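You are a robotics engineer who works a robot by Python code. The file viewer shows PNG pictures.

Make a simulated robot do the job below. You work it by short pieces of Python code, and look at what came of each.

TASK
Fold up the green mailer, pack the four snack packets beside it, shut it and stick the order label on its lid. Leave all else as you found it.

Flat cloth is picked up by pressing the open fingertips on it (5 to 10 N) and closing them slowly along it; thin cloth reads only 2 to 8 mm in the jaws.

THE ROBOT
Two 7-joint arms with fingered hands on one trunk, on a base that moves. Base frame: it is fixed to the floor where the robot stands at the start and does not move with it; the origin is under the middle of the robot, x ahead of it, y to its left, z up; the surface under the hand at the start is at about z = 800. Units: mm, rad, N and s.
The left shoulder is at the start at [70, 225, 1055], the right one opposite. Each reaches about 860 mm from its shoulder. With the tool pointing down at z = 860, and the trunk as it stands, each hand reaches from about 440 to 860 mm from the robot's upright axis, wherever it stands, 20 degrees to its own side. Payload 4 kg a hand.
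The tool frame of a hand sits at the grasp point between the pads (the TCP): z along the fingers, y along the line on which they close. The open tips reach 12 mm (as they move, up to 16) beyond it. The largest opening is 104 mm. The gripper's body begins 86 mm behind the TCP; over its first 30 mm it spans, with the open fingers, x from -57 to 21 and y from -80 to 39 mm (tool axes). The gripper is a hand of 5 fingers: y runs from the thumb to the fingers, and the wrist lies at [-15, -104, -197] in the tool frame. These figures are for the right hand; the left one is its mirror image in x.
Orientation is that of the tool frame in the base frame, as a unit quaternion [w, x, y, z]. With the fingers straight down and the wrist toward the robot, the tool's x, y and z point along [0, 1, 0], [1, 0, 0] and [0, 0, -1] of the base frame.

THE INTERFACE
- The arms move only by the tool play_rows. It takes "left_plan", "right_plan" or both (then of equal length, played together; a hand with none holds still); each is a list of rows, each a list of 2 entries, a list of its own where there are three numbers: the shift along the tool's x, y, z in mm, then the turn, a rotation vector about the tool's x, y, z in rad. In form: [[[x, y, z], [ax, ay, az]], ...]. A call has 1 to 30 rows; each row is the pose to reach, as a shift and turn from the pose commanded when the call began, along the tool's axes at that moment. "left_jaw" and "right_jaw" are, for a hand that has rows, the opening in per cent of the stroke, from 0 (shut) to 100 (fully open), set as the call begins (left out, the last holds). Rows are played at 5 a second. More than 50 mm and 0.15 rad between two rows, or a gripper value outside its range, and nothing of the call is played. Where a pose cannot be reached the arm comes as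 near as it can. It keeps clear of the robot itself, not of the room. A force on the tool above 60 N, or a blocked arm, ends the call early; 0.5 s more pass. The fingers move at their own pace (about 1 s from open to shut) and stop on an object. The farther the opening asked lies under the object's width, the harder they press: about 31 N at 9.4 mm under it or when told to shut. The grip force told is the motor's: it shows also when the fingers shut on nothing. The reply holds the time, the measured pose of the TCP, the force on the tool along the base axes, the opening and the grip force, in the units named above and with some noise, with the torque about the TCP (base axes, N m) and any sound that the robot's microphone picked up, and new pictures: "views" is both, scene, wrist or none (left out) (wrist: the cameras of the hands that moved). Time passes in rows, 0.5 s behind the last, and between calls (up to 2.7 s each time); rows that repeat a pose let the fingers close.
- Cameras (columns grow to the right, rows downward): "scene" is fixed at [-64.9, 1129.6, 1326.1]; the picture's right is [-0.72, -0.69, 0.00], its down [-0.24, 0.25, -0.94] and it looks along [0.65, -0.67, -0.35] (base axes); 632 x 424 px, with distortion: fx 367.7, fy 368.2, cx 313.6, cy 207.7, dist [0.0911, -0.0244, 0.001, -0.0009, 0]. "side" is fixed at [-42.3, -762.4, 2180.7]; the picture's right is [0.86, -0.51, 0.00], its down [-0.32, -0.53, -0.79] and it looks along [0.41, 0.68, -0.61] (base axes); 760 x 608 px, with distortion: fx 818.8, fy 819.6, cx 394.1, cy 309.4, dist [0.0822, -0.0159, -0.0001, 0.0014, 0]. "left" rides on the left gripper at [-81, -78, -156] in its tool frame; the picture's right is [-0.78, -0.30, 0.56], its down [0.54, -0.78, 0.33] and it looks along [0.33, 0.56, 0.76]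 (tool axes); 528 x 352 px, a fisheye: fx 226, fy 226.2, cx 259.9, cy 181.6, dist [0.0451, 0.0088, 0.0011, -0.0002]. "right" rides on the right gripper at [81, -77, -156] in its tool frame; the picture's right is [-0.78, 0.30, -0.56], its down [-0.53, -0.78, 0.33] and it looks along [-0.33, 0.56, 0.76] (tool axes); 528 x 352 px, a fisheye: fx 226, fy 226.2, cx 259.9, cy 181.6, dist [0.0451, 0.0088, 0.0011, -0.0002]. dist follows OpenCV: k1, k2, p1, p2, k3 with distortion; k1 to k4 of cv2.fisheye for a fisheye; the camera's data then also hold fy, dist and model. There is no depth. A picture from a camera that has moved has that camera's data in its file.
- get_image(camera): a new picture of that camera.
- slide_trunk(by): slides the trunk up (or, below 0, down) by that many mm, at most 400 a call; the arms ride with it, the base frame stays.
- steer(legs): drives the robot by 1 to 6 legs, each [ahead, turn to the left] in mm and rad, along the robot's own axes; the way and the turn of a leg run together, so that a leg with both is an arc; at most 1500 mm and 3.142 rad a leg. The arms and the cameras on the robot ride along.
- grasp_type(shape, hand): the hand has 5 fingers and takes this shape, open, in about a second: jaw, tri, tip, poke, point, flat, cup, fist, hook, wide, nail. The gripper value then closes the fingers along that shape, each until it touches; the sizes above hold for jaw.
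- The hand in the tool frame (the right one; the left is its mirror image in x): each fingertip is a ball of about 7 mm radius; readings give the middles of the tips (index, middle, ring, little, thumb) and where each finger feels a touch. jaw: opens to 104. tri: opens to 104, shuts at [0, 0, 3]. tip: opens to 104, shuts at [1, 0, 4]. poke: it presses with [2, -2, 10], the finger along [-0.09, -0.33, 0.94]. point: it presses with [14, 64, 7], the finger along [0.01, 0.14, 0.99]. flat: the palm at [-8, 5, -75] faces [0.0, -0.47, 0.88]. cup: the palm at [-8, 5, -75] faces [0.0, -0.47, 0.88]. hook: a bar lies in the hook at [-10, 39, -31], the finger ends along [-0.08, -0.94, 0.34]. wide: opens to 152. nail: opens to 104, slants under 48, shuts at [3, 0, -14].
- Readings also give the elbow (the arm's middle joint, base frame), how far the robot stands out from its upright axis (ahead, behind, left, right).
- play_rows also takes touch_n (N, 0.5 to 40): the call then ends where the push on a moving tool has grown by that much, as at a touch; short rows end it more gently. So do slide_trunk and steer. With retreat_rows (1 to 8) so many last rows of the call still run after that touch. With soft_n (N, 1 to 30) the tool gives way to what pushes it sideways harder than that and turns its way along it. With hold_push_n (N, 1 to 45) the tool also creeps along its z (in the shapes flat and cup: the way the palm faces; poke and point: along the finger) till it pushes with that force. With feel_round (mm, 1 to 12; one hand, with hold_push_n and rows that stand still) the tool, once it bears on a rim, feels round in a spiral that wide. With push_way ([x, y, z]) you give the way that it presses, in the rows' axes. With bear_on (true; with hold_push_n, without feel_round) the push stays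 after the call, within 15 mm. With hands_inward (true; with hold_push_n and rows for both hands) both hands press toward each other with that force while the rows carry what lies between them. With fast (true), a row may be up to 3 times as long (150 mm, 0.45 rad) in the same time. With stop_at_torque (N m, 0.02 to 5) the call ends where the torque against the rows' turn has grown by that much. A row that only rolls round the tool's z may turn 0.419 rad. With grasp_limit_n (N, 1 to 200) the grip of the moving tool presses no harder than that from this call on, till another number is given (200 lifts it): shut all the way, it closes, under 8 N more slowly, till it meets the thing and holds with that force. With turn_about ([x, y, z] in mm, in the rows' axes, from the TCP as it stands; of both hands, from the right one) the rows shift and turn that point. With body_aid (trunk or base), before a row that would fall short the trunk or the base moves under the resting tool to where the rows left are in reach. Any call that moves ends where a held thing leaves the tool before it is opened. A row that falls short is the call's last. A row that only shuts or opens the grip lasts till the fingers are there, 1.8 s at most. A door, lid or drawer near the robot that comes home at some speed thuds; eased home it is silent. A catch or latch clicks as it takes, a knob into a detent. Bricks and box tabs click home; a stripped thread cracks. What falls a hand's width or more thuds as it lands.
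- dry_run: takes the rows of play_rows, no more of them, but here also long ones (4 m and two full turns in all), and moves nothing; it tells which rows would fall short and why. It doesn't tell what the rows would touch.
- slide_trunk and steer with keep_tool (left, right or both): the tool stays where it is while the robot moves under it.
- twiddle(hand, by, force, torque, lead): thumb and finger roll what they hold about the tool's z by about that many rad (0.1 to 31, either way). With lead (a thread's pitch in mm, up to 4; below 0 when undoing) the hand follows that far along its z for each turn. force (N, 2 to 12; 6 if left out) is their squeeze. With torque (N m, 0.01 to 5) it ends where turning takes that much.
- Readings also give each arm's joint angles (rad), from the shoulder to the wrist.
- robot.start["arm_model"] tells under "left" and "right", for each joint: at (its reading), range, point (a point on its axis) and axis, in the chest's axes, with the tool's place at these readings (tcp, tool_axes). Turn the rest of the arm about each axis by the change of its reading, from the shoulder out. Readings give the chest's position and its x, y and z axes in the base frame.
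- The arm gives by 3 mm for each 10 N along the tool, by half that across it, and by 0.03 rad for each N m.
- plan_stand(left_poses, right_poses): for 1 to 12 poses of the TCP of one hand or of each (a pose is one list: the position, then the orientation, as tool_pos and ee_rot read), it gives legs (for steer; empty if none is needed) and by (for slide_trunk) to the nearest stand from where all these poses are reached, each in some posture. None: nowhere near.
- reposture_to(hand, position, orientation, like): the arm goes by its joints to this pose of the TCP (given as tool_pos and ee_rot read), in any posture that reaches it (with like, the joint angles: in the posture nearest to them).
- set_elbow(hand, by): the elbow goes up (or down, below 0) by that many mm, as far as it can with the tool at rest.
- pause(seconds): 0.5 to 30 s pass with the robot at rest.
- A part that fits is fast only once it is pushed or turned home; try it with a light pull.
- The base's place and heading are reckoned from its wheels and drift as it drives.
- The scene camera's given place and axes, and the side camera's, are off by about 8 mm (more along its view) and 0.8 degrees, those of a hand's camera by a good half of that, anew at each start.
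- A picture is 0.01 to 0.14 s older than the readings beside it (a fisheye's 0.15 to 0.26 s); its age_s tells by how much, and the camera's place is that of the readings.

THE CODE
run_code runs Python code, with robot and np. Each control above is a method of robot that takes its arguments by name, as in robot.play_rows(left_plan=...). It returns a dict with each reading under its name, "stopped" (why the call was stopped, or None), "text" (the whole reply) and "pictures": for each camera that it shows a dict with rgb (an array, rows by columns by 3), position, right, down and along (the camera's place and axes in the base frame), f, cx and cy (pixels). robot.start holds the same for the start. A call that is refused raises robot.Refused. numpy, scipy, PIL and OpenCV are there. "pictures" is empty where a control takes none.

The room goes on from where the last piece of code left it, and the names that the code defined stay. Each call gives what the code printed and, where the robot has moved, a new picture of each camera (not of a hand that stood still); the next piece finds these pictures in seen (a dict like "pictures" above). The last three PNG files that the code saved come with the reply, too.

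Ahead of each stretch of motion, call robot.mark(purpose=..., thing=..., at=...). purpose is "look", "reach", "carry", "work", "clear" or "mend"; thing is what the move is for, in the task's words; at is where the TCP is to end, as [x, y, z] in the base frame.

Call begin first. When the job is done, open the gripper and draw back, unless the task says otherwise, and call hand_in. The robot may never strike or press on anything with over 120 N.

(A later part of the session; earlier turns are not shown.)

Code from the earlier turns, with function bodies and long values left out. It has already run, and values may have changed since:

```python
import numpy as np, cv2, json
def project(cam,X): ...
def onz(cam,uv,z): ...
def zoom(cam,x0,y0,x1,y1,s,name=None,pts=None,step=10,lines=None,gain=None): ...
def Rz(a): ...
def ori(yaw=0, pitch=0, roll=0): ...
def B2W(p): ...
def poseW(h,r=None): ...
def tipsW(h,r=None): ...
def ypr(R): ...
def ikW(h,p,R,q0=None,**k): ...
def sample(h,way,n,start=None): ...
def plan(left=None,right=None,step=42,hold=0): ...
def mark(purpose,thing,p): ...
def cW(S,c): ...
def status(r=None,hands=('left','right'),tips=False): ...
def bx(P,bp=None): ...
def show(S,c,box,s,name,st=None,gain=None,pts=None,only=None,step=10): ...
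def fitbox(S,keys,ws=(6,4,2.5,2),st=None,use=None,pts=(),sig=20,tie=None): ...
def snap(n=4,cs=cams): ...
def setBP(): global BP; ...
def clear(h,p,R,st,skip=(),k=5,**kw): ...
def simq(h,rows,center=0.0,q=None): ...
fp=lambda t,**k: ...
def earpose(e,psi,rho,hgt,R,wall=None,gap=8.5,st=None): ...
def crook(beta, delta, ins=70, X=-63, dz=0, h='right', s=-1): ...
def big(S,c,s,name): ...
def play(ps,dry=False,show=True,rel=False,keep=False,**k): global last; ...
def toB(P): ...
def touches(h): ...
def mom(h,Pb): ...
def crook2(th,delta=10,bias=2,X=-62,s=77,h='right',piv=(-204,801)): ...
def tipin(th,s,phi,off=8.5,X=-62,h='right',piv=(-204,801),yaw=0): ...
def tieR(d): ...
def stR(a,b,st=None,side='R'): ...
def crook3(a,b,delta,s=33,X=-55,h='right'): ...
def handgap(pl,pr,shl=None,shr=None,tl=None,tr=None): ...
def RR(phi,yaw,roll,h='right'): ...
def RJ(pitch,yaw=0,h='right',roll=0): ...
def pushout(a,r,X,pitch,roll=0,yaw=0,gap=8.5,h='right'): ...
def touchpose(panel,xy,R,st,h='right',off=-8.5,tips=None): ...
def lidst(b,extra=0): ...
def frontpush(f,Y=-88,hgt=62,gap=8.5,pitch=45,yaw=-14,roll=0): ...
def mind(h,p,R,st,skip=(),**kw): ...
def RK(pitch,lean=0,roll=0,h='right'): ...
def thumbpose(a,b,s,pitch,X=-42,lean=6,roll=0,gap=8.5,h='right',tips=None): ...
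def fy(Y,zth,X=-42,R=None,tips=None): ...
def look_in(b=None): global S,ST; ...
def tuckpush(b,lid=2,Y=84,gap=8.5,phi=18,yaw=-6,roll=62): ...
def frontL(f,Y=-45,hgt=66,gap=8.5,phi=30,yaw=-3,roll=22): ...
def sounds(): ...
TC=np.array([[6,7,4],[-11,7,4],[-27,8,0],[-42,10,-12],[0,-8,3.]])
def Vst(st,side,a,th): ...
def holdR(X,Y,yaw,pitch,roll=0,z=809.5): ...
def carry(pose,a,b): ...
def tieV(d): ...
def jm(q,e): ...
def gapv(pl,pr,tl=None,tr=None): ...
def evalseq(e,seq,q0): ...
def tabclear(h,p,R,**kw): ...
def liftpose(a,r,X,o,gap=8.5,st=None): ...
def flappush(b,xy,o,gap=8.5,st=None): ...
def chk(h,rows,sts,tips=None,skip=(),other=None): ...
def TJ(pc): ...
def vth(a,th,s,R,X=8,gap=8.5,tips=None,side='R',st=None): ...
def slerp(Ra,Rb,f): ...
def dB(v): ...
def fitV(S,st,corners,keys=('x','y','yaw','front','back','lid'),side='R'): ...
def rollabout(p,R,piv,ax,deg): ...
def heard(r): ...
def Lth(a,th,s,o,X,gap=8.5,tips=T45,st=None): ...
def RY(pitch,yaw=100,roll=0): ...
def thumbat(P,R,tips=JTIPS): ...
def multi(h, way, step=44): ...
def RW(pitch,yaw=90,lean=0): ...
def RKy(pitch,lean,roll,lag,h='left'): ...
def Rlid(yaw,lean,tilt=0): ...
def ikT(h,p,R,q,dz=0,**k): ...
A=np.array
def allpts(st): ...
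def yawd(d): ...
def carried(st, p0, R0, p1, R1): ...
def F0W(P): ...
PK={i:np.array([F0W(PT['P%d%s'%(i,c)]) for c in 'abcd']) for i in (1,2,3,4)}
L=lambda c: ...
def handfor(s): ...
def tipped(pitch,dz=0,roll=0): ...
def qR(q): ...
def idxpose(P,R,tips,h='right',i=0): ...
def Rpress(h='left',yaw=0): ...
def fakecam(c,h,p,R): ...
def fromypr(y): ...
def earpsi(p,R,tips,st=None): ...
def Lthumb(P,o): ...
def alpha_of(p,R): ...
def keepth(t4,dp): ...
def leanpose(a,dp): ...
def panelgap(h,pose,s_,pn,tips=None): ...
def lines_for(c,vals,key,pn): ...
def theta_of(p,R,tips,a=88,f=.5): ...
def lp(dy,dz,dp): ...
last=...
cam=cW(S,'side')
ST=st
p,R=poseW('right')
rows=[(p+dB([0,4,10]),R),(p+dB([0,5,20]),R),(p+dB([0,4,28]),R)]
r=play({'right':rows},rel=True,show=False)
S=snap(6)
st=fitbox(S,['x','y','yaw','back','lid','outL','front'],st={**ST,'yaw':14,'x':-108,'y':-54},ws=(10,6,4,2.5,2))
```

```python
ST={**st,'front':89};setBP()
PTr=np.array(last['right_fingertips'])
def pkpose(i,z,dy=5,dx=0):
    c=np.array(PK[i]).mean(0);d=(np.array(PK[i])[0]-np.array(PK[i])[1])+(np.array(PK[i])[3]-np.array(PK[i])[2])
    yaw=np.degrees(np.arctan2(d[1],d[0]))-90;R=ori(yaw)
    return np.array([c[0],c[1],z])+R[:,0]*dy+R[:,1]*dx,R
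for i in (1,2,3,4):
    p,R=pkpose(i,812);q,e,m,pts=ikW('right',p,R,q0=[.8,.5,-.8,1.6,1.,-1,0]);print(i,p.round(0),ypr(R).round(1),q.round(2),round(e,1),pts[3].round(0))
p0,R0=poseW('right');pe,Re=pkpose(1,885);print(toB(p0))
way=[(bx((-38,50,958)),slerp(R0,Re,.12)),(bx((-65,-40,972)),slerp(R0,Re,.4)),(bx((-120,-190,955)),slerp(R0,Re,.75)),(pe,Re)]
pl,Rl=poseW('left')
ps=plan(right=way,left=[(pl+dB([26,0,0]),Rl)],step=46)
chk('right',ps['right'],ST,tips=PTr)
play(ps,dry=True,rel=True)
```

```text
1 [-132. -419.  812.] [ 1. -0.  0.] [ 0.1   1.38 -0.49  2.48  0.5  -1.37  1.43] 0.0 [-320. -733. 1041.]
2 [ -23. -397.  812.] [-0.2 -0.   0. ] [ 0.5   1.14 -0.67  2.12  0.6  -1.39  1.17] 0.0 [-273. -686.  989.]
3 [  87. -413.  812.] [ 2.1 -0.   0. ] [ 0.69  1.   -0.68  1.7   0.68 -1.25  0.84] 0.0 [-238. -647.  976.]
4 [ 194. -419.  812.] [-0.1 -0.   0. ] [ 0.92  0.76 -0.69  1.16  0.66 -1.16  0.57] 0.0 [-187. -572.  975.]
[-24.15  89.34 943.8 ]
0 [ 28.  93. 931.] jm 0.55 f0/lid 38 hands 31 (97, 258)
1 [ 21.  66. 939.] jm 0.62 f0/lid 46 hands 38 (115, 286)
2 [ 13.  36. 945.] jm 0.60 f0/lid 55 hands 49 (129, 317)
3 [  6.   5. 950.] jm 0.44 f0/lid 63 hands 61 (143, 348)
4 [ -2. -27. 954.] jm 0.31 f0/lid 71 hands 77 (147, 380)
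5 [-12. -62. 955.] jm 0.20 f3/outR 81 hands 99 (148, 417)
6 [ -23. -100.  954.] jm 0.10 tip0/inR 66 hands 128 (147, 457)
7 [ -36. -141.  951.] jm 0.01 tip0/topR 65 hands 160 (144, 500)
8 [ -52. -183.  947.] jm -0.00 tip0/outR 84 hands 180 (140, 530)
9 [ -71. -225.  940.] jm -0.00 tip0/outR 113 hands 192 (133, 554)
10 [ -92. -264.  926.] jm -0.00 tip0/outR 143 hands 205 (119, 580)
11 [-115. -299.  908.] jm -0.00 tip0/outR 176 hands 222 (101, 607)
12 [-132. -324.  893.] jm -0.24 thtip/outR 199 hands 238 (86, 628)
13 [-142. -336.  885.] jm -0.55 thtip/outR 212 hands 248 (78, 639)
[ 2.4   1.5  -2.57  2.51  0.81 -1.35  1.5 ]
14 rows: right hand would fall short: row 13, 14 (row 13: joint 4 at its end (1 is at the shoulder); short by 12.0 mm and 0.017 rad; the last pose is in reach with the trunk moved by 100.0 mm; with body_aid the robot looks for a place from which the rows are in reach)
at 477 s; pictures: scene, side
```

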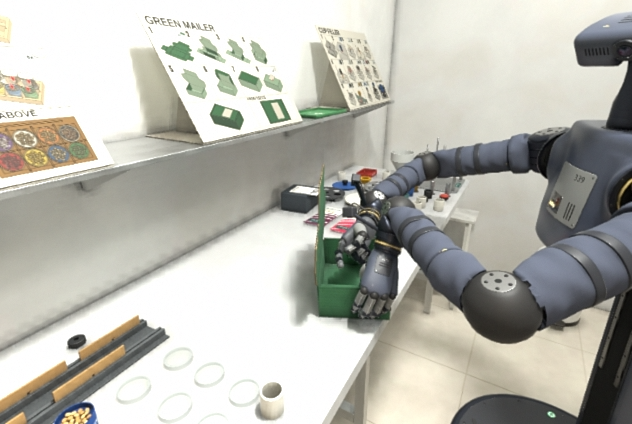

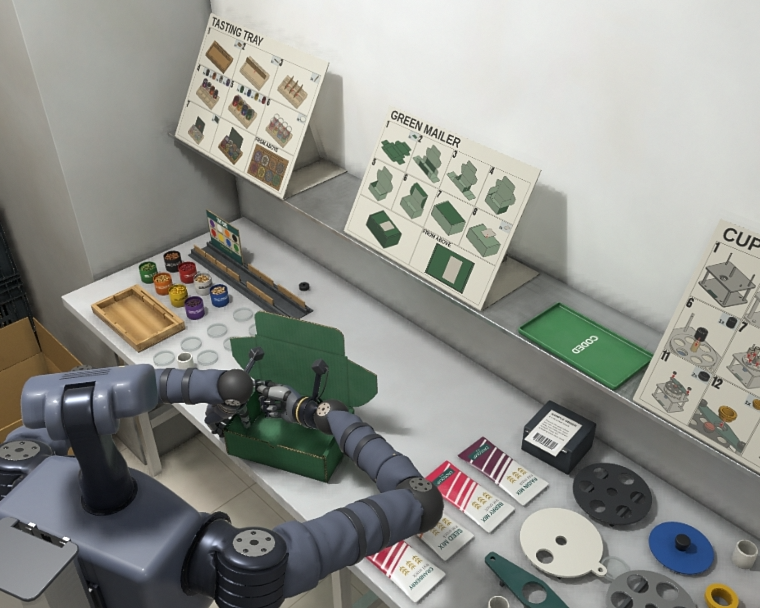

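```python
mark('reach','cranberry packet',pe)
last=robot.slide_trunk(by=110,keep_tool='both')
status(tips=True);print(last['chest position'],touches('left'))
p0,R0=poseW('right');pe,Re=pkpose(1,875)
way=[(bx((-38,50,958)),slerp(R0,Re,.12)),(bx((-60,-40,968)),slerp(R0,Re,.4)),(bx((-105,-200,942)),slerp(R0,Re,.75)),(pe,Re)]
pl,Rl=poseW('left')
ps=plan(right=way,left=[(pl+dB([26,0,0]),Rl)],step=46)
chk('right',ps['right'],ST,tips=PTr)
play(ps,dry=True,rel=True)
```

```text
t 479.6 stopped: None {'left_touch': [[-6.4, 2.7, 4.2], [9.5, 1.9, 4.0], None, None, [-0.1, -7.5, 2.0]]}
  left jaw p [-145.    69.1  831.5] ypr [108.6 -11.6 -17.8] F [-0.3  0.9 -0.5] w 6.7 g 8.3 q [ 1.09  0.47 -1.52  1.64  0.71 -1.76  2.84]
    tips [[-140.3, 78.2, 827.7], [-140.1, 56.5, 830.9]]
  right point p [-146.3   30.   943.5] ypr [ 44.6 -28.8  90.2] F [-0.2 -0.9 -0.5] w 0.0 g 0.1 q [ 0.98  0.45 -1.42  1.38  2.4  -0.45  0.55]
    tips [[-103.3, 72.6, 925.5], [-102.6, 35.4, 945.1]]
[-30.6, 131.0, 1220.8] {0: [1.1, 125.0, 829.0], 1: [-14.2, 125.1, 824.5], 4: [-6.7, 115.9, 831.2]}
0 [ 28.  93. 931.] jm 0.51 f0/lid 38 hands 31 (97, 258)
1 [ 21.  67. 939.] jm 0.60 f0/lid 46 hands 38 (115, 286)
2 [ 14.  36. 943.] jm 0.61 f0/lid 54 hands 50 (128, 316)
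3 [  9.   6. 947.] jm 0.33 f0/lid 60 hands 63 (140, 346)
4 [  3. -26. 950.] jm 0.06 f0/lid 67 hands 79 (143, 379)
5 [ -5. -63. 950.] jm -2.48 f0/lid 75 hands 103 (143, 416)
6 [ -13. -104.  947.] jm -4.58 tip0/topR 59 hands 134 (140, 458)
7 [ -23. -148.  942.] jm -7.19 tip0/outR 59 hands 170 (135, 502)
8 [ -37. -193.  935.] jm -9.86 tip0/topR 83 hands 181 (128, 531)
9 [ -56. -234.  926.] jm -12.81 tip0/topR 115 hands 192 (119, 555)
10 [ -81. -271.  913.] jm -19.66 tip0/outR 146 hands 204 (106, 581)
11 [-108. -303.  896.] jm -12.91 thtip/outR 175 hands 221 (89, 607)
12 [-130. -325.  882.] jm -11.63 thtip/outR 198 hands 238 (75, 628)
13 [-142. -336.  875.] jm -11.24 thtip/outR 211 hands 248 (68, 639)
[ 2.9   2.57 -2.57  2.51  2.86  1.88 -2.67]
14 rows: every row is in reach
at 480 s; pictures: scene, right, side
```

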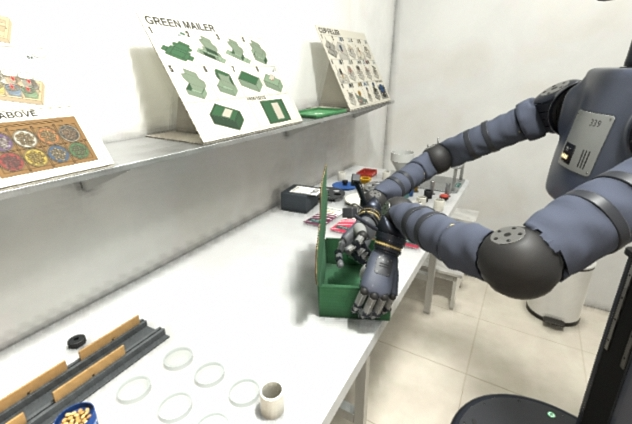

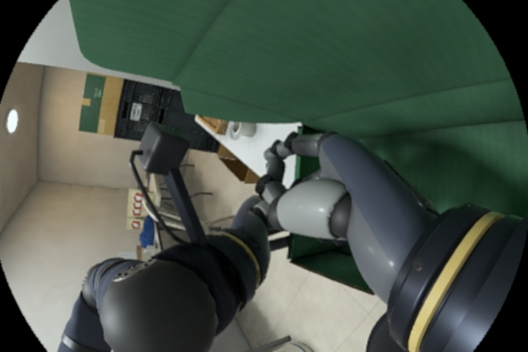

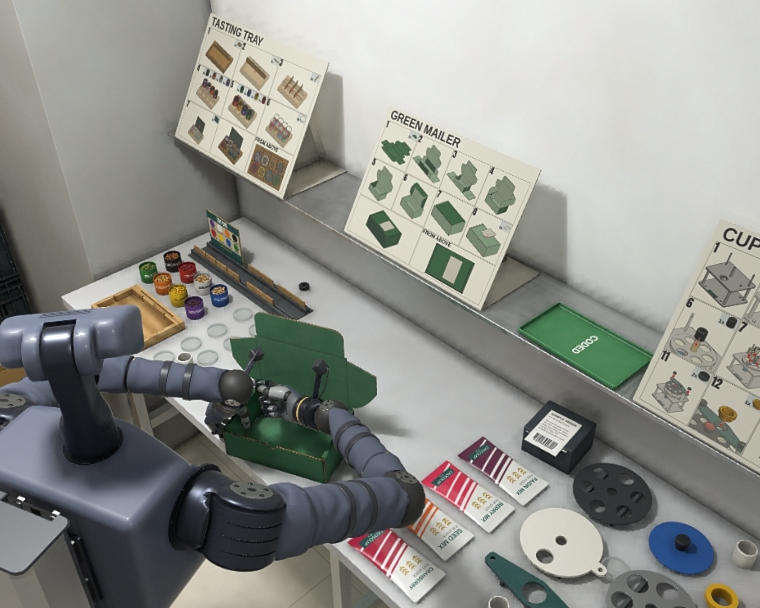

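```python
def qpath(h,rows,center=0.02):
    qs=simq(h,rows,center=center)
    for (q,e,pts) in qs: print(q.round(2),'%.1f'%e,'elb',pts[3].round(0))
way=[(bx((-32,62,952)),slerp(R0,Re,.2)),(bx((-45,5,955)),slerp(R0,Re,.58)),(bx((-75,-120,940)),slerp(R0,Re,.88)),(bx((-140,-260,915)),slerp(R0,Re,.98)),(pe,Re)]
ps=plan(right=way,left=[(pl+dB([26,0,0]),Rl)],step=46)
qpath('right',ps['right'])
print([ '%s %.0f'%mind('right',p,R,ST,tips=PTr)[::-1] for p,R in ps['right']],[round(gapv(l,x,tr=PTr)) for l,x in zip(ps['left'],ps['right'])])
play(ps,dry=True,rel=True)
```

```text
[ 1.04  0.48 -1.47  1.43  2.28 -0.41  0.68] 0.0 elb [-165. -474. 1069.]
[ 1.18  0.52 -1.63  1.52  2.14 -0.33  0.89] 0.0 elb [-149. -481. 1107.]
[ 1.4   0.53 -1.86  1.61  1.97 -0.24  1.18] 0.0 elb [-133. -479. 1164.]
[ 1.66  0.46 -2.16  1.68  1.77 -0.12  1.54] 0.0 elb [-127. -456. 1237.]
[ 1.98  0.21 -2.57  1.74  1.91  0.12  1.69] 1.5 elb [-152. -387. 1333.]
[ 2.09  0.12 -2.57  1.8   2.4   0.11  1.28] 70.8 elb [-172. -363. 1368.]
[ 2.19  0.03 -2.57  1.86  2.83  0.12  0.92] 128.0 elb [-198. -341. 1399.]
[ 2.31 -0.09 -2.57  1.93  2.86  0.14  0.94] 203.4 elb [-235. -313. 1429.]
[ 2.41 -0.2  -2.57  2.02  2.86  0.16  0.99] 268.2 elb [-273. -290. 1448.]
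[ 2.49 -0.3  -2.57  2.11  2.86  0.2   1.  ] 326.8 elb [-308. -269. 1459.]
[ 2.55 -0.38 -2.57  2.23  2.86  0.27  0.99] 384.3 elb [-336. -254. 1463.]
[ 2.58 -0.39 -2.57  2.37  2.86  0.37  0.9 ] 438.5 elb [-343. -255. 1467.]
[ 2.59 -0.3  -2.57  2.51  2.86  0.51  0.72] 506.3 elb [-330. -278. 1477.]
[ 2.59 -0.23 -2.57  2.51  2.86  0.68  0.58] 576.4 elb [-320. -299. 1485.]
[ 2.65 -0.02 -2.57  2.51  2.86  0.9   0.26] 705.9 elb [-303. -367. 1503.]
[ 2.68  1.8  -2.57  2.51  2.86  2.01 -1.6 ] 843.9 elb [-354. -750. 1154.]
[ 1.91  1.26 -2.54  2.51  2.86  1.32 -1.22] 344.9 elb [-243. -694. 1242.]
[ 1.9   1.32 -2.57  2.51  2.86  1.28 -1.24] 319.2 elb [-256. -705. 1234.]
['f0/lid 35', 'f0/lid 38', 'f0/lid 41', 'f0/lid 44', 'f0/lid 46', 'f0/lid 49', 'f0/lid 52', 'f0/lid 56', 'f0/lid 61', 'tip0/topR 63', 'tip0/inR 48', 'tip0/outR 56', 'tip0/outR 82', 'thtip/outR 115', 'thtip/outR 146', 'thtip/outR 177', 'thtip/outR 199', 'thtip/outR 211'] [28, 29, 32, 32, 33, 32, 35, 42, 59, 68, 72, 90, 117, 150, 186, 221, 247, 261]
18 rows: every row is in reach
at 480 s; pictures: scene, side
```

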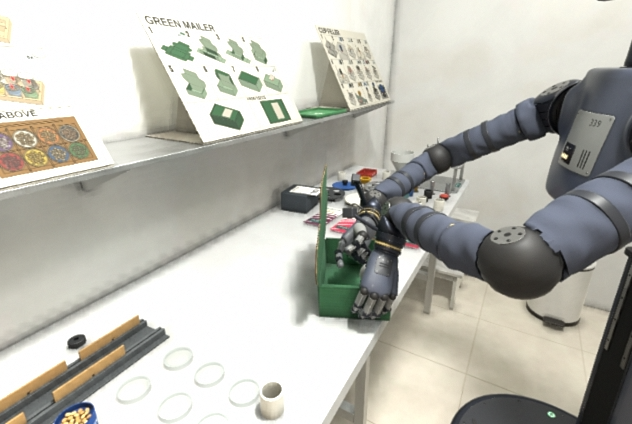

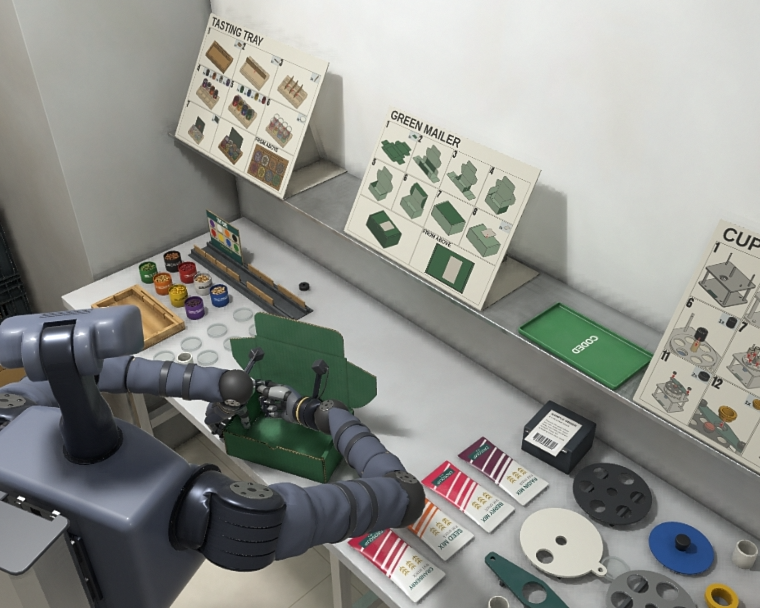

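```python
def evalway(h,way,tips,center=0.01,st=None,step=46):
    rows=plan(**{h:way},step=step)[h];qs=simq(h,rows,center=center)
    Q=np.array([q for q,e,p in qs]);E=max(e for q,e,p in qs)
    return rows,Q,E,min(mind(h,p,R,st or ST,tips=tips) for p,R in rows)
res=[]
for pitch,yaw,lean in [(30,50,10),(20,45,5),(15,30,0),(25,60,5),(10,40,0),(0,30,-10),(20,30,-10)]:
    Rm=RW(pitch,yaw,lean)
    way=[(bx((-32,45,950)),slerp(R0,Rm,.5)),(bx((-45,-20,945)),Rm),(bx((-100,-200,925)),slerp(Rm,Re,.65)),(pe,Re)]
    rows,Q,E,c=evalway('right',way,PTr)
    print((pitch,yaw,lean),len(rows),'j6max %.2f'%Q[:,5].max(),'err %.0f'%E,c,Q[-1].round(2),min(round(gapv(poseW('left'),x,tr=PTr)) for x in rows))
```

```text
(30, 50, 10) 28 j6max -0.15 err 0 (np.float64(31.746402536269894), 'f0/lid') [ 0.41  1.38 -0.99  2.41  0.35 -1.27  1.56] 12
(20, 45, 5) 26 j6max -0.27 err 0 (np.float64(31.59422414275704), 'f0/lid') [ 0.87  1.41 -1.48  2.41  0.35 -1.24  1.65] 14
(15, 30, 0) 23 j6max -0.24 err 0 (np.float64(31.9582013971494), 'f0/lid') [ 1.2   1.41 -1.84  2.41  0.35 -1.22  1.71] 20
(25, 60, 5) 28 j6max -0.36 err 0 (np.float64(31.21263599345607), 'f0/lid') [ 0.42  1.38 -1.    2.41  0.35 -1.27  1.57] 11
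(10, 40, 0) 24 j6max -0.44 err 0 (np.float64(31.400622295113163), 'f0/lid') [ 1.11  1.41 -1.73  2.41  0.35 -1.23  1.69] 16
(0, 30, -10) 22 j6max -0.46 err 0 (np.float64(30.34595103460398), 'palm/lid') [ 1.29  1.4  -1.93  2.41  0.35 -1.22  1.72] 22
(20, 30, -10) 22 j6max -0.30 err 0 (np.float64(31.93120404598584), 'f0/lid') [ 1.22  1.41 -1.85  2.41  0.35 -1.22  1.71] 23
at 480 s; pictures: none, as the robot has not moved
```

```python
Rm=RW(2,33,-9)
way=[(bx((-32,45,950)),slerp(R0,Rm,.5)),(bx((-45,-20,945)),Rm),(bx((-100,-200,925)),slerp(Rm,Re,.65)),(pe,Re)]
ps=plan(right=way,left=[(pl+dB([26,0,0]),Rl)],step=45)
print([round(gapv(l,x,tr=PTr)) for l,x in zip(ps['left'],ps['right'])])
d=play(ps,dry=True,rel=True)
r=play(ps,rel=True,show=False)
status(tips=True);print(touches('left'),B2W(last['right_elbow']),heard(r))
if r['stopped'] is None:
    last=robot.grasp_type(shape='jaw',hand='right');print(last['right_fingertips'],last['right_width'])
S=snap(6)
c=dB([26,0,0])
st=fitbox(S,['x','y','yaw','back','lid'],st={**ST,'x':ST['x']+c[0],'y':ST['y']+c[1]},ws=(10,6,4,2.5,2))
cam=cW(S,'right')
zoom(S['right'],0,0,528,352,2.2,'/tmp/a.png',lines=[project(cam,np.linspace(PK[i][k],PK[i][(k+1)%4],8)) for i in (1,2,3,4) for k in range(4)],step=20);
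a=show(S,'side',(190,300,410,510),4.2,'/tmp/b.png',st=st,gain=.7)
```

```text
[28, 28, 28, 29, 28, 26, 25, 23, 21, 20, 19, 20, 27, 59, 87, 101, 117, 137, 164, 193, 223, 248, 261]
23 rows: every row is in reach
t 484.6 stopped: None {'left_touch': [[-6.6, 1.6, 5.3], [10.6, 2.3, 3.7], [27.2, 1.8, 0.8], None, [0.3, -8.4, 1.6]]}
  left jaw p [-121.    78.7  832.5] ypr [108.6 -11.5 -17.9] F [-0.5  0.   0.4] w 5.2 g 8.0 q [ 1.11  0.44 -1.5   1.55  0.71 -1.72  2.78]
    tips [[-116.3, 86.6, 829.0], [-115.0, 65.2, 832.6]]
  right point p [-134.3 -419.3  875.9] ypr [1.  0.1 0.1] F [0.1 1.3 0. ] w 0.0 g 0.0 q [ 1.55  1.39 -2.21  2.42  0.35 -1.2   1.77]
    tips [[-72.9, -404.9, 875.8], [-104.9, -400.5, 902.8]]
{0: [27.3, 122.1, 829.2], 1: [10.5, 124.0, 825.4], 2: [-6.2, 125.0, 823.2], 4: [18.5, 113.5, 832.6]} [-274.78 -714.77 1205.9 ] []
[[6.0, 59.1, 3.3], [-10.0, 56.2, 4.1], [-27.2, 52.4, 2.2], [-43.4, 45.8, -13.5], [1.3, -55.5, 3.3]] 97.3
{'x': -68.9, 'y': -32.4, 'yaw': 22.8, 'back': 86.4, 'lid': 4.9} med res 0.24
  edges {'base': 56, 'front': 44, 'back': 20, 'lid': 14, 'tuck': 47, 'flapL': 38, 'earFL': 8, 'outL': 41, 'flapR': 38, 'earBR': 14, 'outR': 29, 'earBL': 9, 'topR': 14, 'inR': 14, 'topL': 8}
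at 486 s; pictures: scene, right, left, side, a.png, b.png
```

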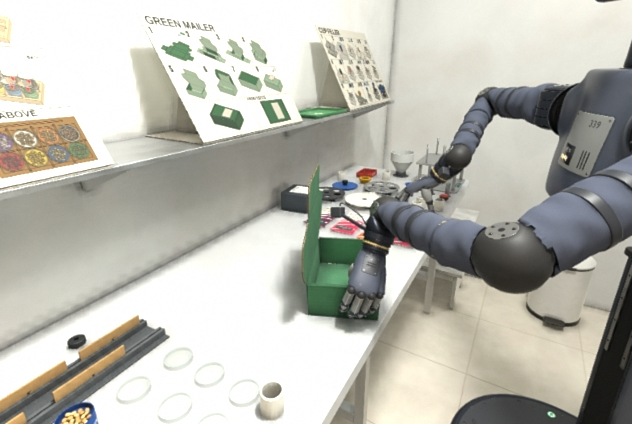

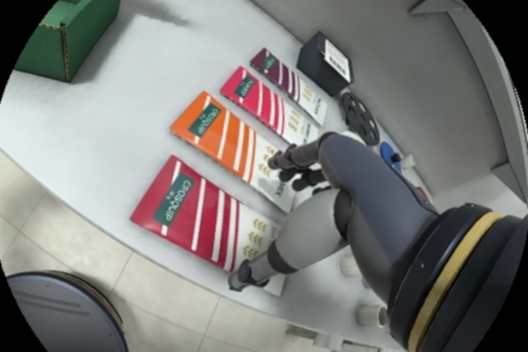

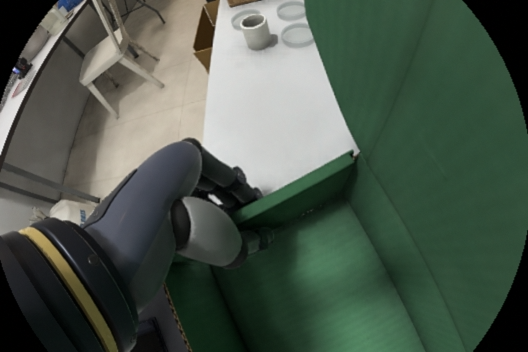

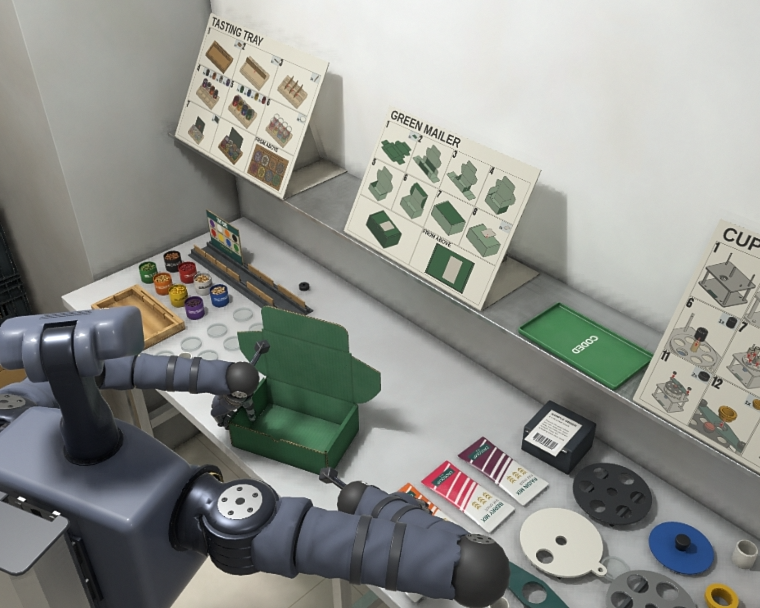

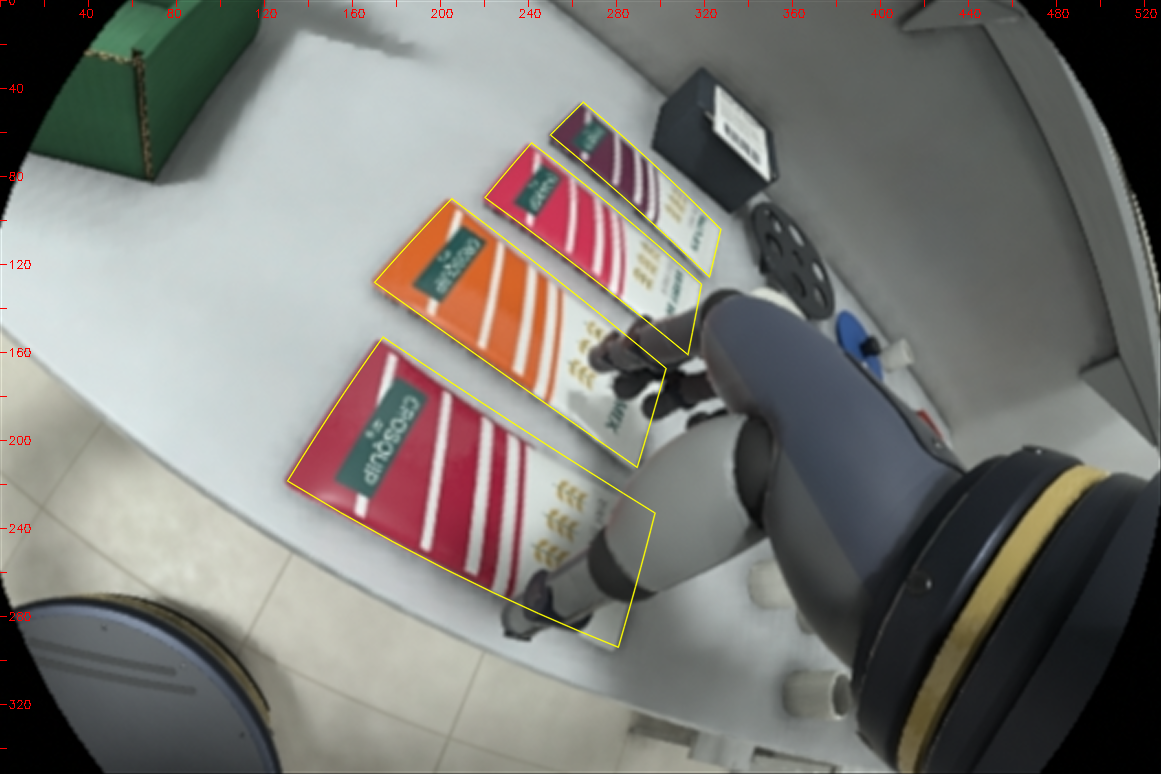

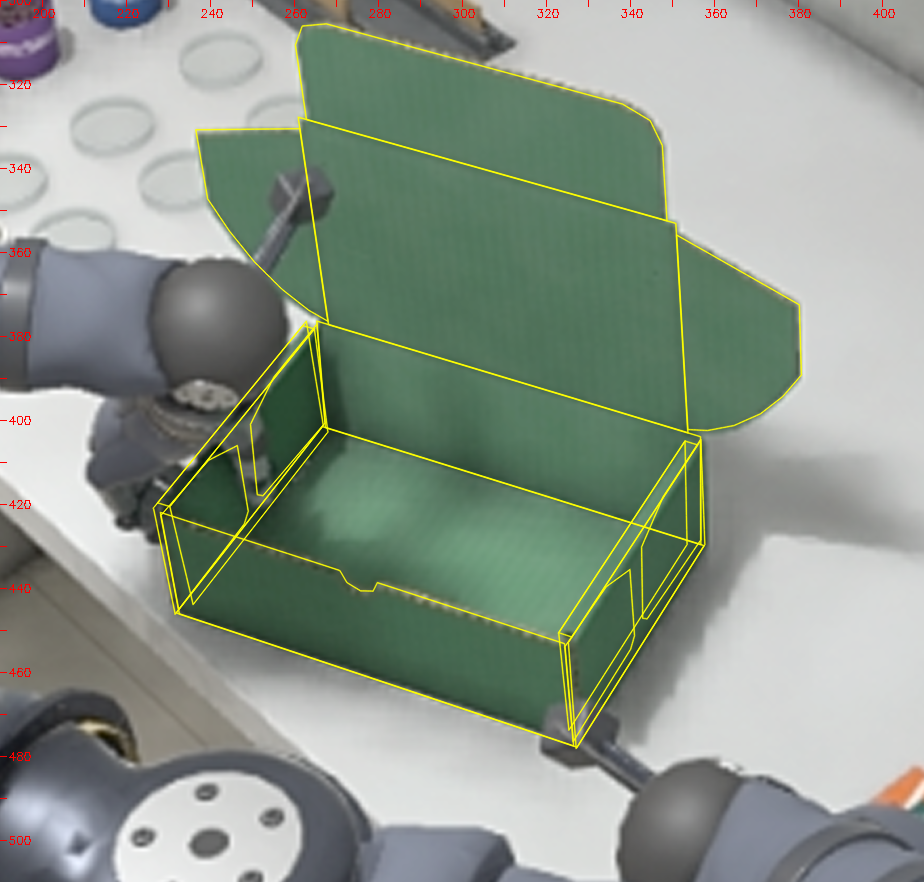

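```python
ST=st;setBP()
zoom(S['right'],120,140,200,230,9,'/tmp/a.png');zoom(S['right'],200,150,310,300,6,'/tmp/b.png',gain=1.5)
for z in (803,806,809):
    print(z,onz(cam,A([[173.5,153.3],[130,218],[240,201],[230,272],[170,127.5],[250,184]]),z).round(0).tolist())
RHl=RK(50,10,0,'left');TCL=np.array(TC)*[-1,1,1]
hold=(bx((-5,116.5,897))-RHl@TCL[1],RHl)
print(toB(hold[0]+TCL@RHl.T).round(0),clear('left',*hold,ST,tips=TC,k=6))
pl,Rl=poseW('left')
wayL=[(pl+dB([0,-1,22]),Rl),(pl+dB([0,0,58]),slerp(Rl,RHl,.3)),(hold[0]+[0,0,18],RHl)]
pg,Rg=pkpose(1,830,dx=-1)
ps=plan(left=wayL,right=[(pg,Rg)],step=40)
chk('left',ps['left'],ST,tips=TJ(28))
```

```text
803 [[-89.0, -329.0, 803.0], [-176.0, -329.0, 803.0], [-92.0, -425.0, 803.0], [-173.0, -447.0, 803.0], [-63.0, -307.0, 803.0], [-64.0, -428.0, 803.0]]
806 [[-91.0, -329.0, 806.0], [-176.0, -330.0, 806.0], [-94.0, -424.0, 806.0], [-174.0, -446.0, 806.0], [-65.0, -308.0, 806.0], [-66.0, -427.0, 806.0]]
809 [[-93.0, -329.0, 809.0], [-177.0, -330.0, 809.0], [-95.0, -423.0, 809.0], [-174.0, -444.0, 809.0], [-67.0, -308.0, 809.0], [-68.0, -426.0, 809.0]]
[[ 12. 116. 900.]
 [ -5. 116. 897.]
 [-21. 120. 897.]
 [-37. 129. 902.]
 [  4. 106. 909.]] tip2/topL 8 tip1/topL 8 tip1/inL 8 tip2/outL 8 tip2/inL 8 tip1/outL 10
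0 [  4. 142. 845.] jm 0.23 thtip/inL 8 hands 260 (32, 196)
1 [  5. 142. 873.] jm 0.26 thtip/topL 8 hands 283 (61, 191)
2 [  5. 140. 889.] jm 0.32 tip1/topL 10 hands 311 (77, 183)
3 [  8. 137. 901.] jm 0.38 tip1/topL 15 hands 339 (90, 174)
4 [ 12. 130. 908.] jm 0.44 tip1/outL 18 hands 364 (98, 167)
5 [ 14. 128. 908.] jm 0.47 tip1/outL 18 hands 372 (98, 165)
[ 1.14  0.64 -1.21  1.63  1.12 -1.53  2.5 ]
at 486 s; pictures: a.png, b.png
```

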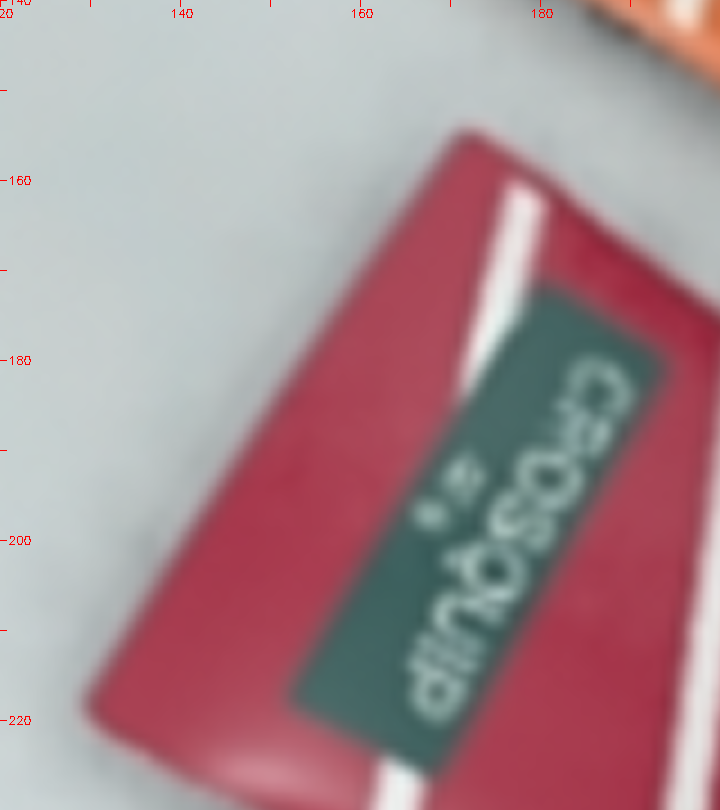

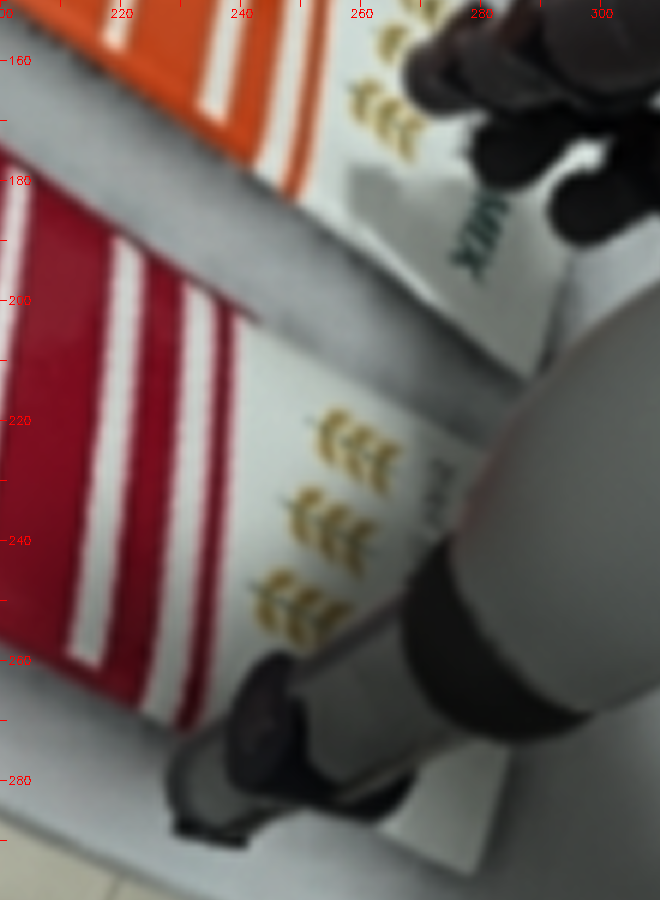

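```python
pg,Rg=pkpose(1,826,dx=-1.5)
ps=plan(left=wayL,right=[(pg,Rg)],step=36)
ps['left']=[(pl+dB([0,-1,0]),Rl)]+ps['left'];ps['right']=sample('right',[(pg,Rg)],len(ps['left']))
mark('reach','cranberry packet',pg-[0,0,14])
r=play(ps,rel=True,left_jaw=28,right_jaw=93,grasp_limit_n=12,show=False)
status(tips=True);print(touches('left'),heard(r))
S=snap(4)
st=fitbox(S,['x','y','yaw','back','lid'],ws=(10,6,4,2.5,2))
cam=cW(S,'right')
zoom(S['right'],100,80,400,352,3.5,'/tmp/a.png',lines=[project(cam,np.linspace(PK[i][k],PK[i][(k+1)%4],8)) for i in (1,2) for k in range(4)],step=20);
a=show(S,'side',(190,300,410,510),4.2,'/tmp/b.png',st=st,gain=.7,only=['outL','topL','inL'])
```

```text
t 488.3 stopped: None 
  left jaw p [-107.5   74.9  925.2] ypr [104.7 -39.3 -13. ] F [ 0.1 -0.   0. ] w 27.4 g 0.1 q [ 1.13  0.64 -1.21  1.62  1.12 -1.52  2.5 ]
    tips [[-104.1, 91.8, 909.4], [-102.5, 56.0, 937.5]]
  right jaw p [-133.4 -419.7  828. ] ypr [ 1. -0.  0.] F [0.6 0.6 0.3] w 95.8 g 0.1 q [ 1.3   1.31 -2.11  2.3   0.2  -1.16  1.87]
    tips [[-79.0, -412.7, 823.8], [-189.0, -420.9, 824.2]]
{} []
{'x': -67.4, 'y': -33.3, 'yaw': 22.8, 'back': 88.1, 'lid': 2.3} med res 0.41
  edges {'base': 72, 'front': 64, 'back': 21, 'lid': 18, 'tuck': 31, 'flapL': 55, 'earFL': 17, 'outL': 77, 'topL': 17, 'flapR': 37, 'earBR': 9, 'outR': 38, 'earBL': 16, 'topR': 18, 'inR': 6}
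at 488 s; pictures: scene, right, left, side, a.png, b.png
```

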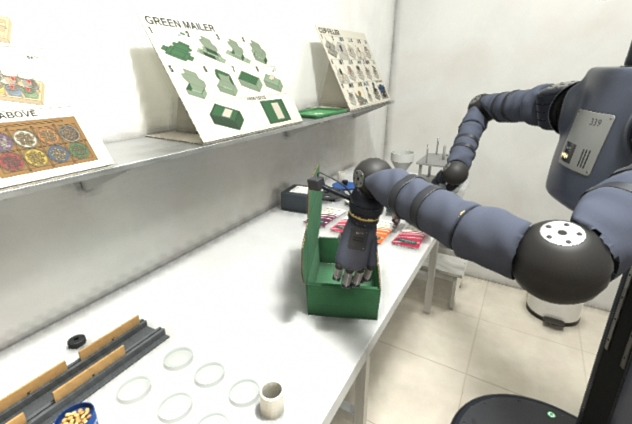

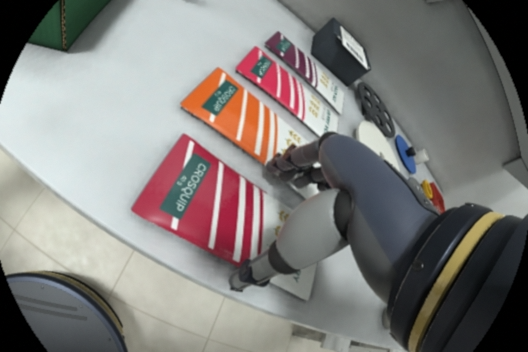

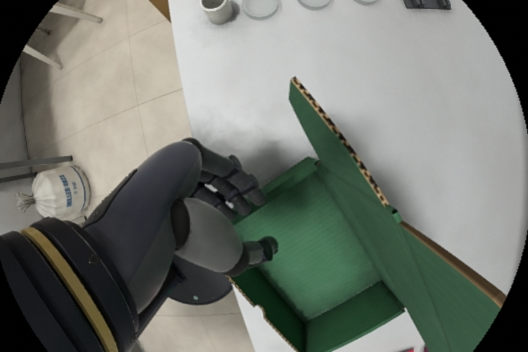

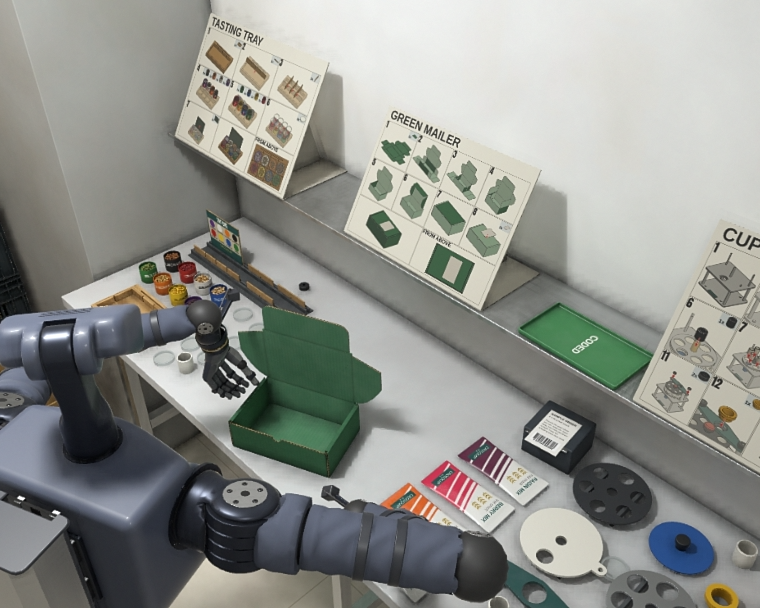

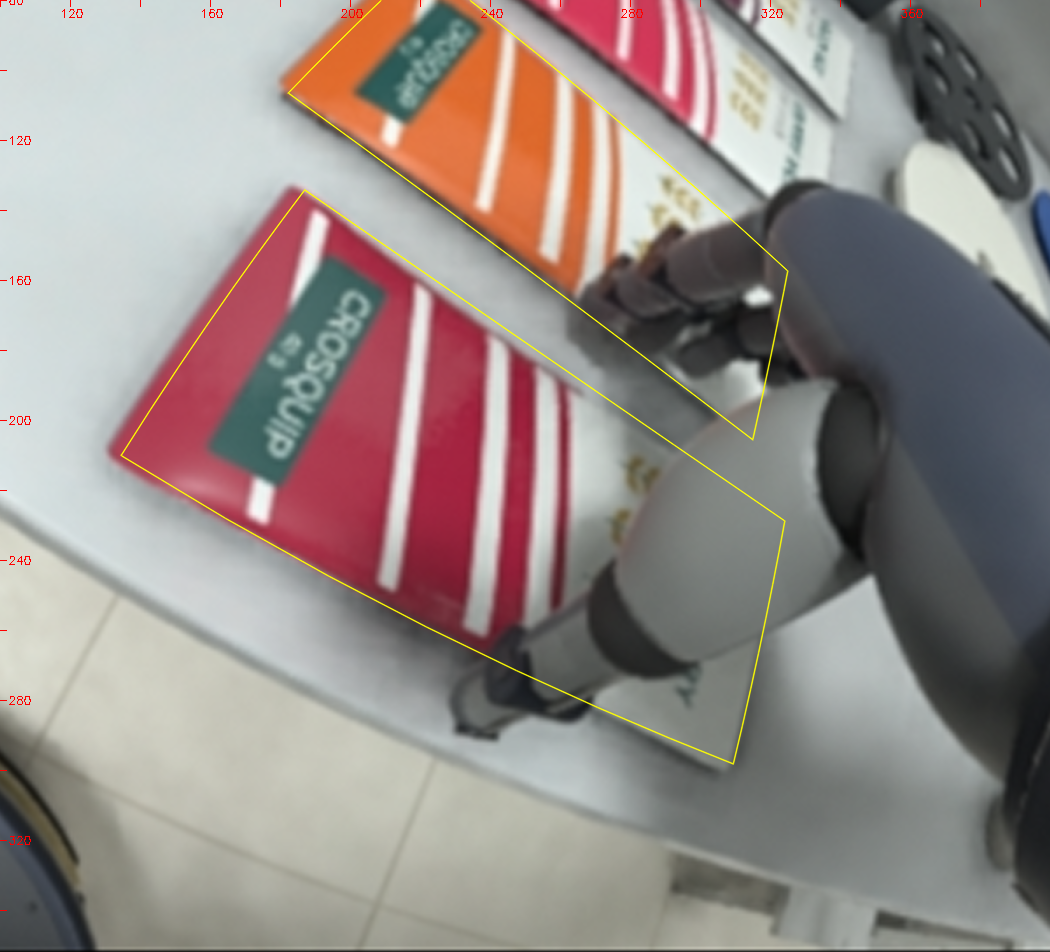

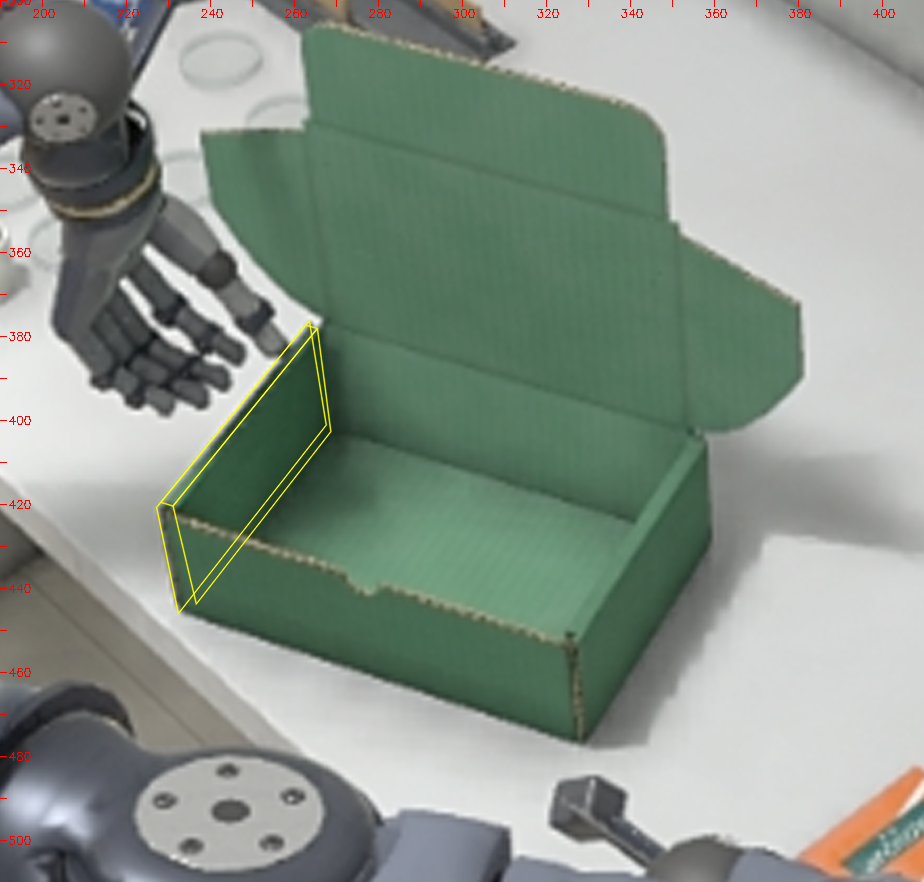

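```python
ST=st;setBP()
RHl=RK(50,10,0,'left');T5=TJ(5)*[-1,1,1]
hold=(bx((-5,117,892))-RHl@T5[1],RHl)
p,R=poseW('right');n=5
ps={'left':sample('left',[hold],n),'right':sample('right',[(p+[0,0,-19],R)],n)}
r=play(ps,rel=True,left_jaw=5,touch_n=4,show=False)
status(tips=True);print(touches('left'),touches('right'),heard(r),toB(tipsW('left')).round(0))
```

```text
t 490.1 stopped: stopped in row 5 (right hand): the force on the tool changed by as much as was asked; the commanded pose now lies on the row's line, as far along as the tool got {'right_touch': [None, [-8.8, 58.7, 11.5], None, None, None], 'stopped in row 5 (right hand)': "the force on the tool changed by as much as was asked; the commanded pose now lies on the row's line, as far along as the tool got"}
  left jaw p [-109.4   72.8  905.1] ypr [104.2 -39.4 -13.1] F [-0.3 -0.  -0.3] w 4.6 g 0.1 q [ 1.1   0.63 -1.22  1.61  1.09 -1.49  2.49]
    tips [[-104.0, 80.5, 897.1], [-106.4, 62.5, 910.0]]
  right jaw p [-132.8 -420.4  810.8] ypr [0.9 0.3 0.1] F [-0.5 -0.1  2.5] w 96.1 g 0.1 q [ 1.25  1.28 -2.11  2.26  0.16 -1.15  1.92]
    tips [[-78.4, -413.4, 806.9], [-188.3, -421.5, 806.7]]
{} {1: [-159.2, -361.5, 799.6]} ["stopped in row 5 (right hand): the force on the tool changed by as much as was asked; the commanded pose now lies on the row's line, as far along as the tool got"] [[ 10. 119. 897.]
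 [ -7. 119. 894.]
 [-23. 122. 894.]
 [-38. 132. 899.]
 [  1. 103. 910.]]
at 490 s; pictures: scene, right, left, side
```

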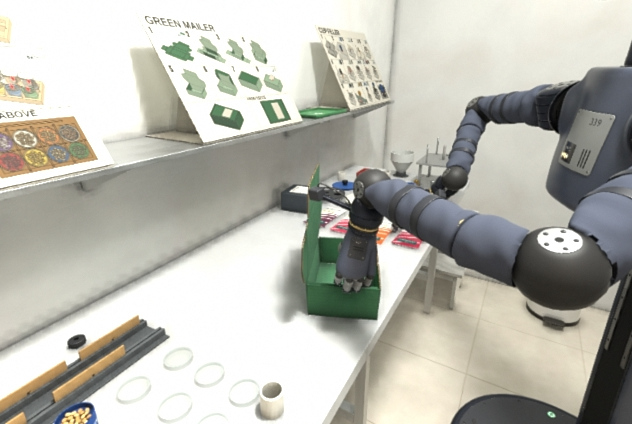

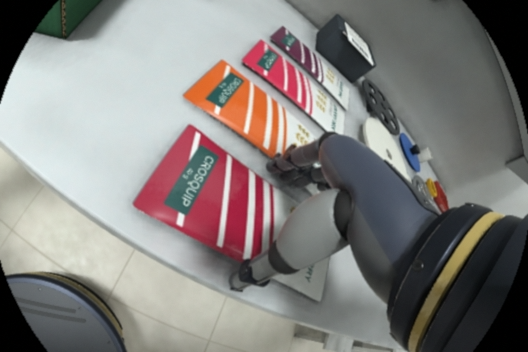

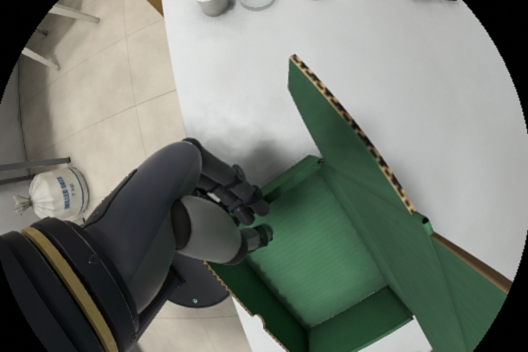

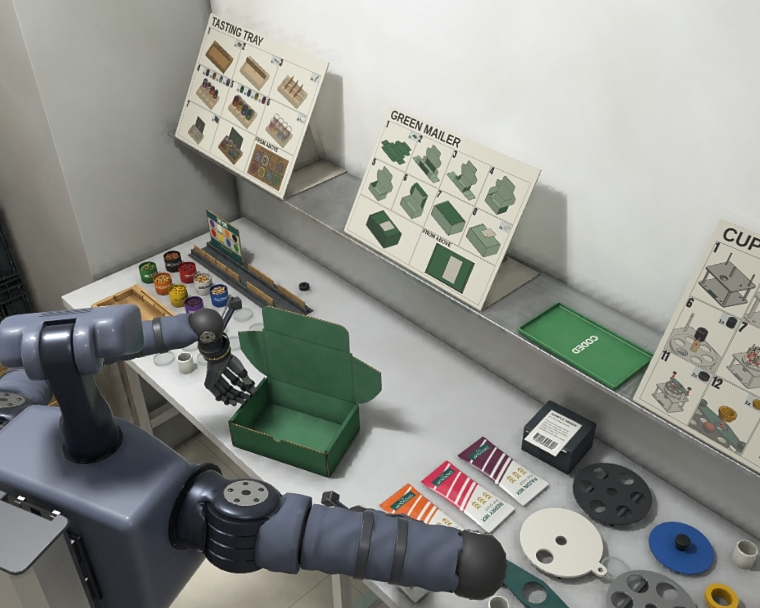

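```python
p,R=poseW('left')
mark('work','left wall of the green mailer (steady it)',p-[0,0,5])
r=play({'left':[(p+dB([0,-1,-3]),R)]+[(p+dB([0,-1.5,-5.5]),R)]*4},rel=True,hold_push_n=7,push_way=[float(v) for v in R.T@[0,0,-1]],bear_on=True,show=False)
status(hands=['left'],tips=True);print(touches('left'))
p,R=poseW('right')
mark('reach','cranberry packet',p)
r=play({'right':[(p+[0,0,.8],R)]*3},rel=True,right_jaw=60,grasp_limit_n=10,show=False)
status(tips=True);print(np.array(last['right_touch'],dtype=object),heard(r))
```

```text
t 491.6 stopped: None {'left_mean force': [-1.11, 1.48, 8.02], 'left_still pressing with': 7, 'left_touch': [None, [15.5, 12.3, 7.1], [32.4, 14.0, 2.9], None, None], 'right_mean force': [0.25, 0.35, 1.27], 'right_touch': [None, [-8.6, 57.4, 11.4], None, None, None]}
  left jaw p [-107.1   70.3  897. ] ypr [104.5 -39.3 -13. ] F [0.2 1.  8.5] w 4.5 g 0.1 q [ 1.09  0.63 -1.22  1.59  1.08 -1.48  2.48]
    tips [[-101.8, 78.1, 889.0], [-104.1, 60.0, 901.9]]
{1: [-9.3, 115.8, 881.2], 2: [-26.3, 119.8, 880.3]}
t 494.1 stopped: None {'left_mean force': [-0.23, 0.13, 7.08], 'left_still pressing with': 7, 'left_touch': [None, [15.9, 15.6, 7.6], [32.4, 16.0, 4.4], None, None], 'right_mean force': [0.21, -0.23, 1.33], 'right_touch': [[9.4, 31.9, 12.1], None, None, None, [2.5, -33.9, 12.1]]}
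  left jaw p [-108.    71.8  900.3] ypr [104.4 -39.3 -13.1] F [-0.2  1.3  5.3] w 5.2 g 0.1 q [ 1.09  0.63 -1.22  1.6   1.08 -1.48  2.48]
    tips [[-102.6, 79.5, 892.4], [-104.9, 61.5, 905.2]]
  right jaw p [-132.3 -419.8  811.5] ypr [ 0.9 -0.1  0.1] F [-0.9 -1.5  2.8] w 44.3 g 0.5 q [ 1.26  1.28 -2.11  2.26  0.17 -1.14  1.91]
    tips [[-102.9, -413.8, 807.5], [-162.5, -420.8, 808.0]]
[list([9.4, 31.9, 12.1]) None None None list([2.5, -33.9, 12.1])] []
at 494 s; pictures: scene, right, left, side
```

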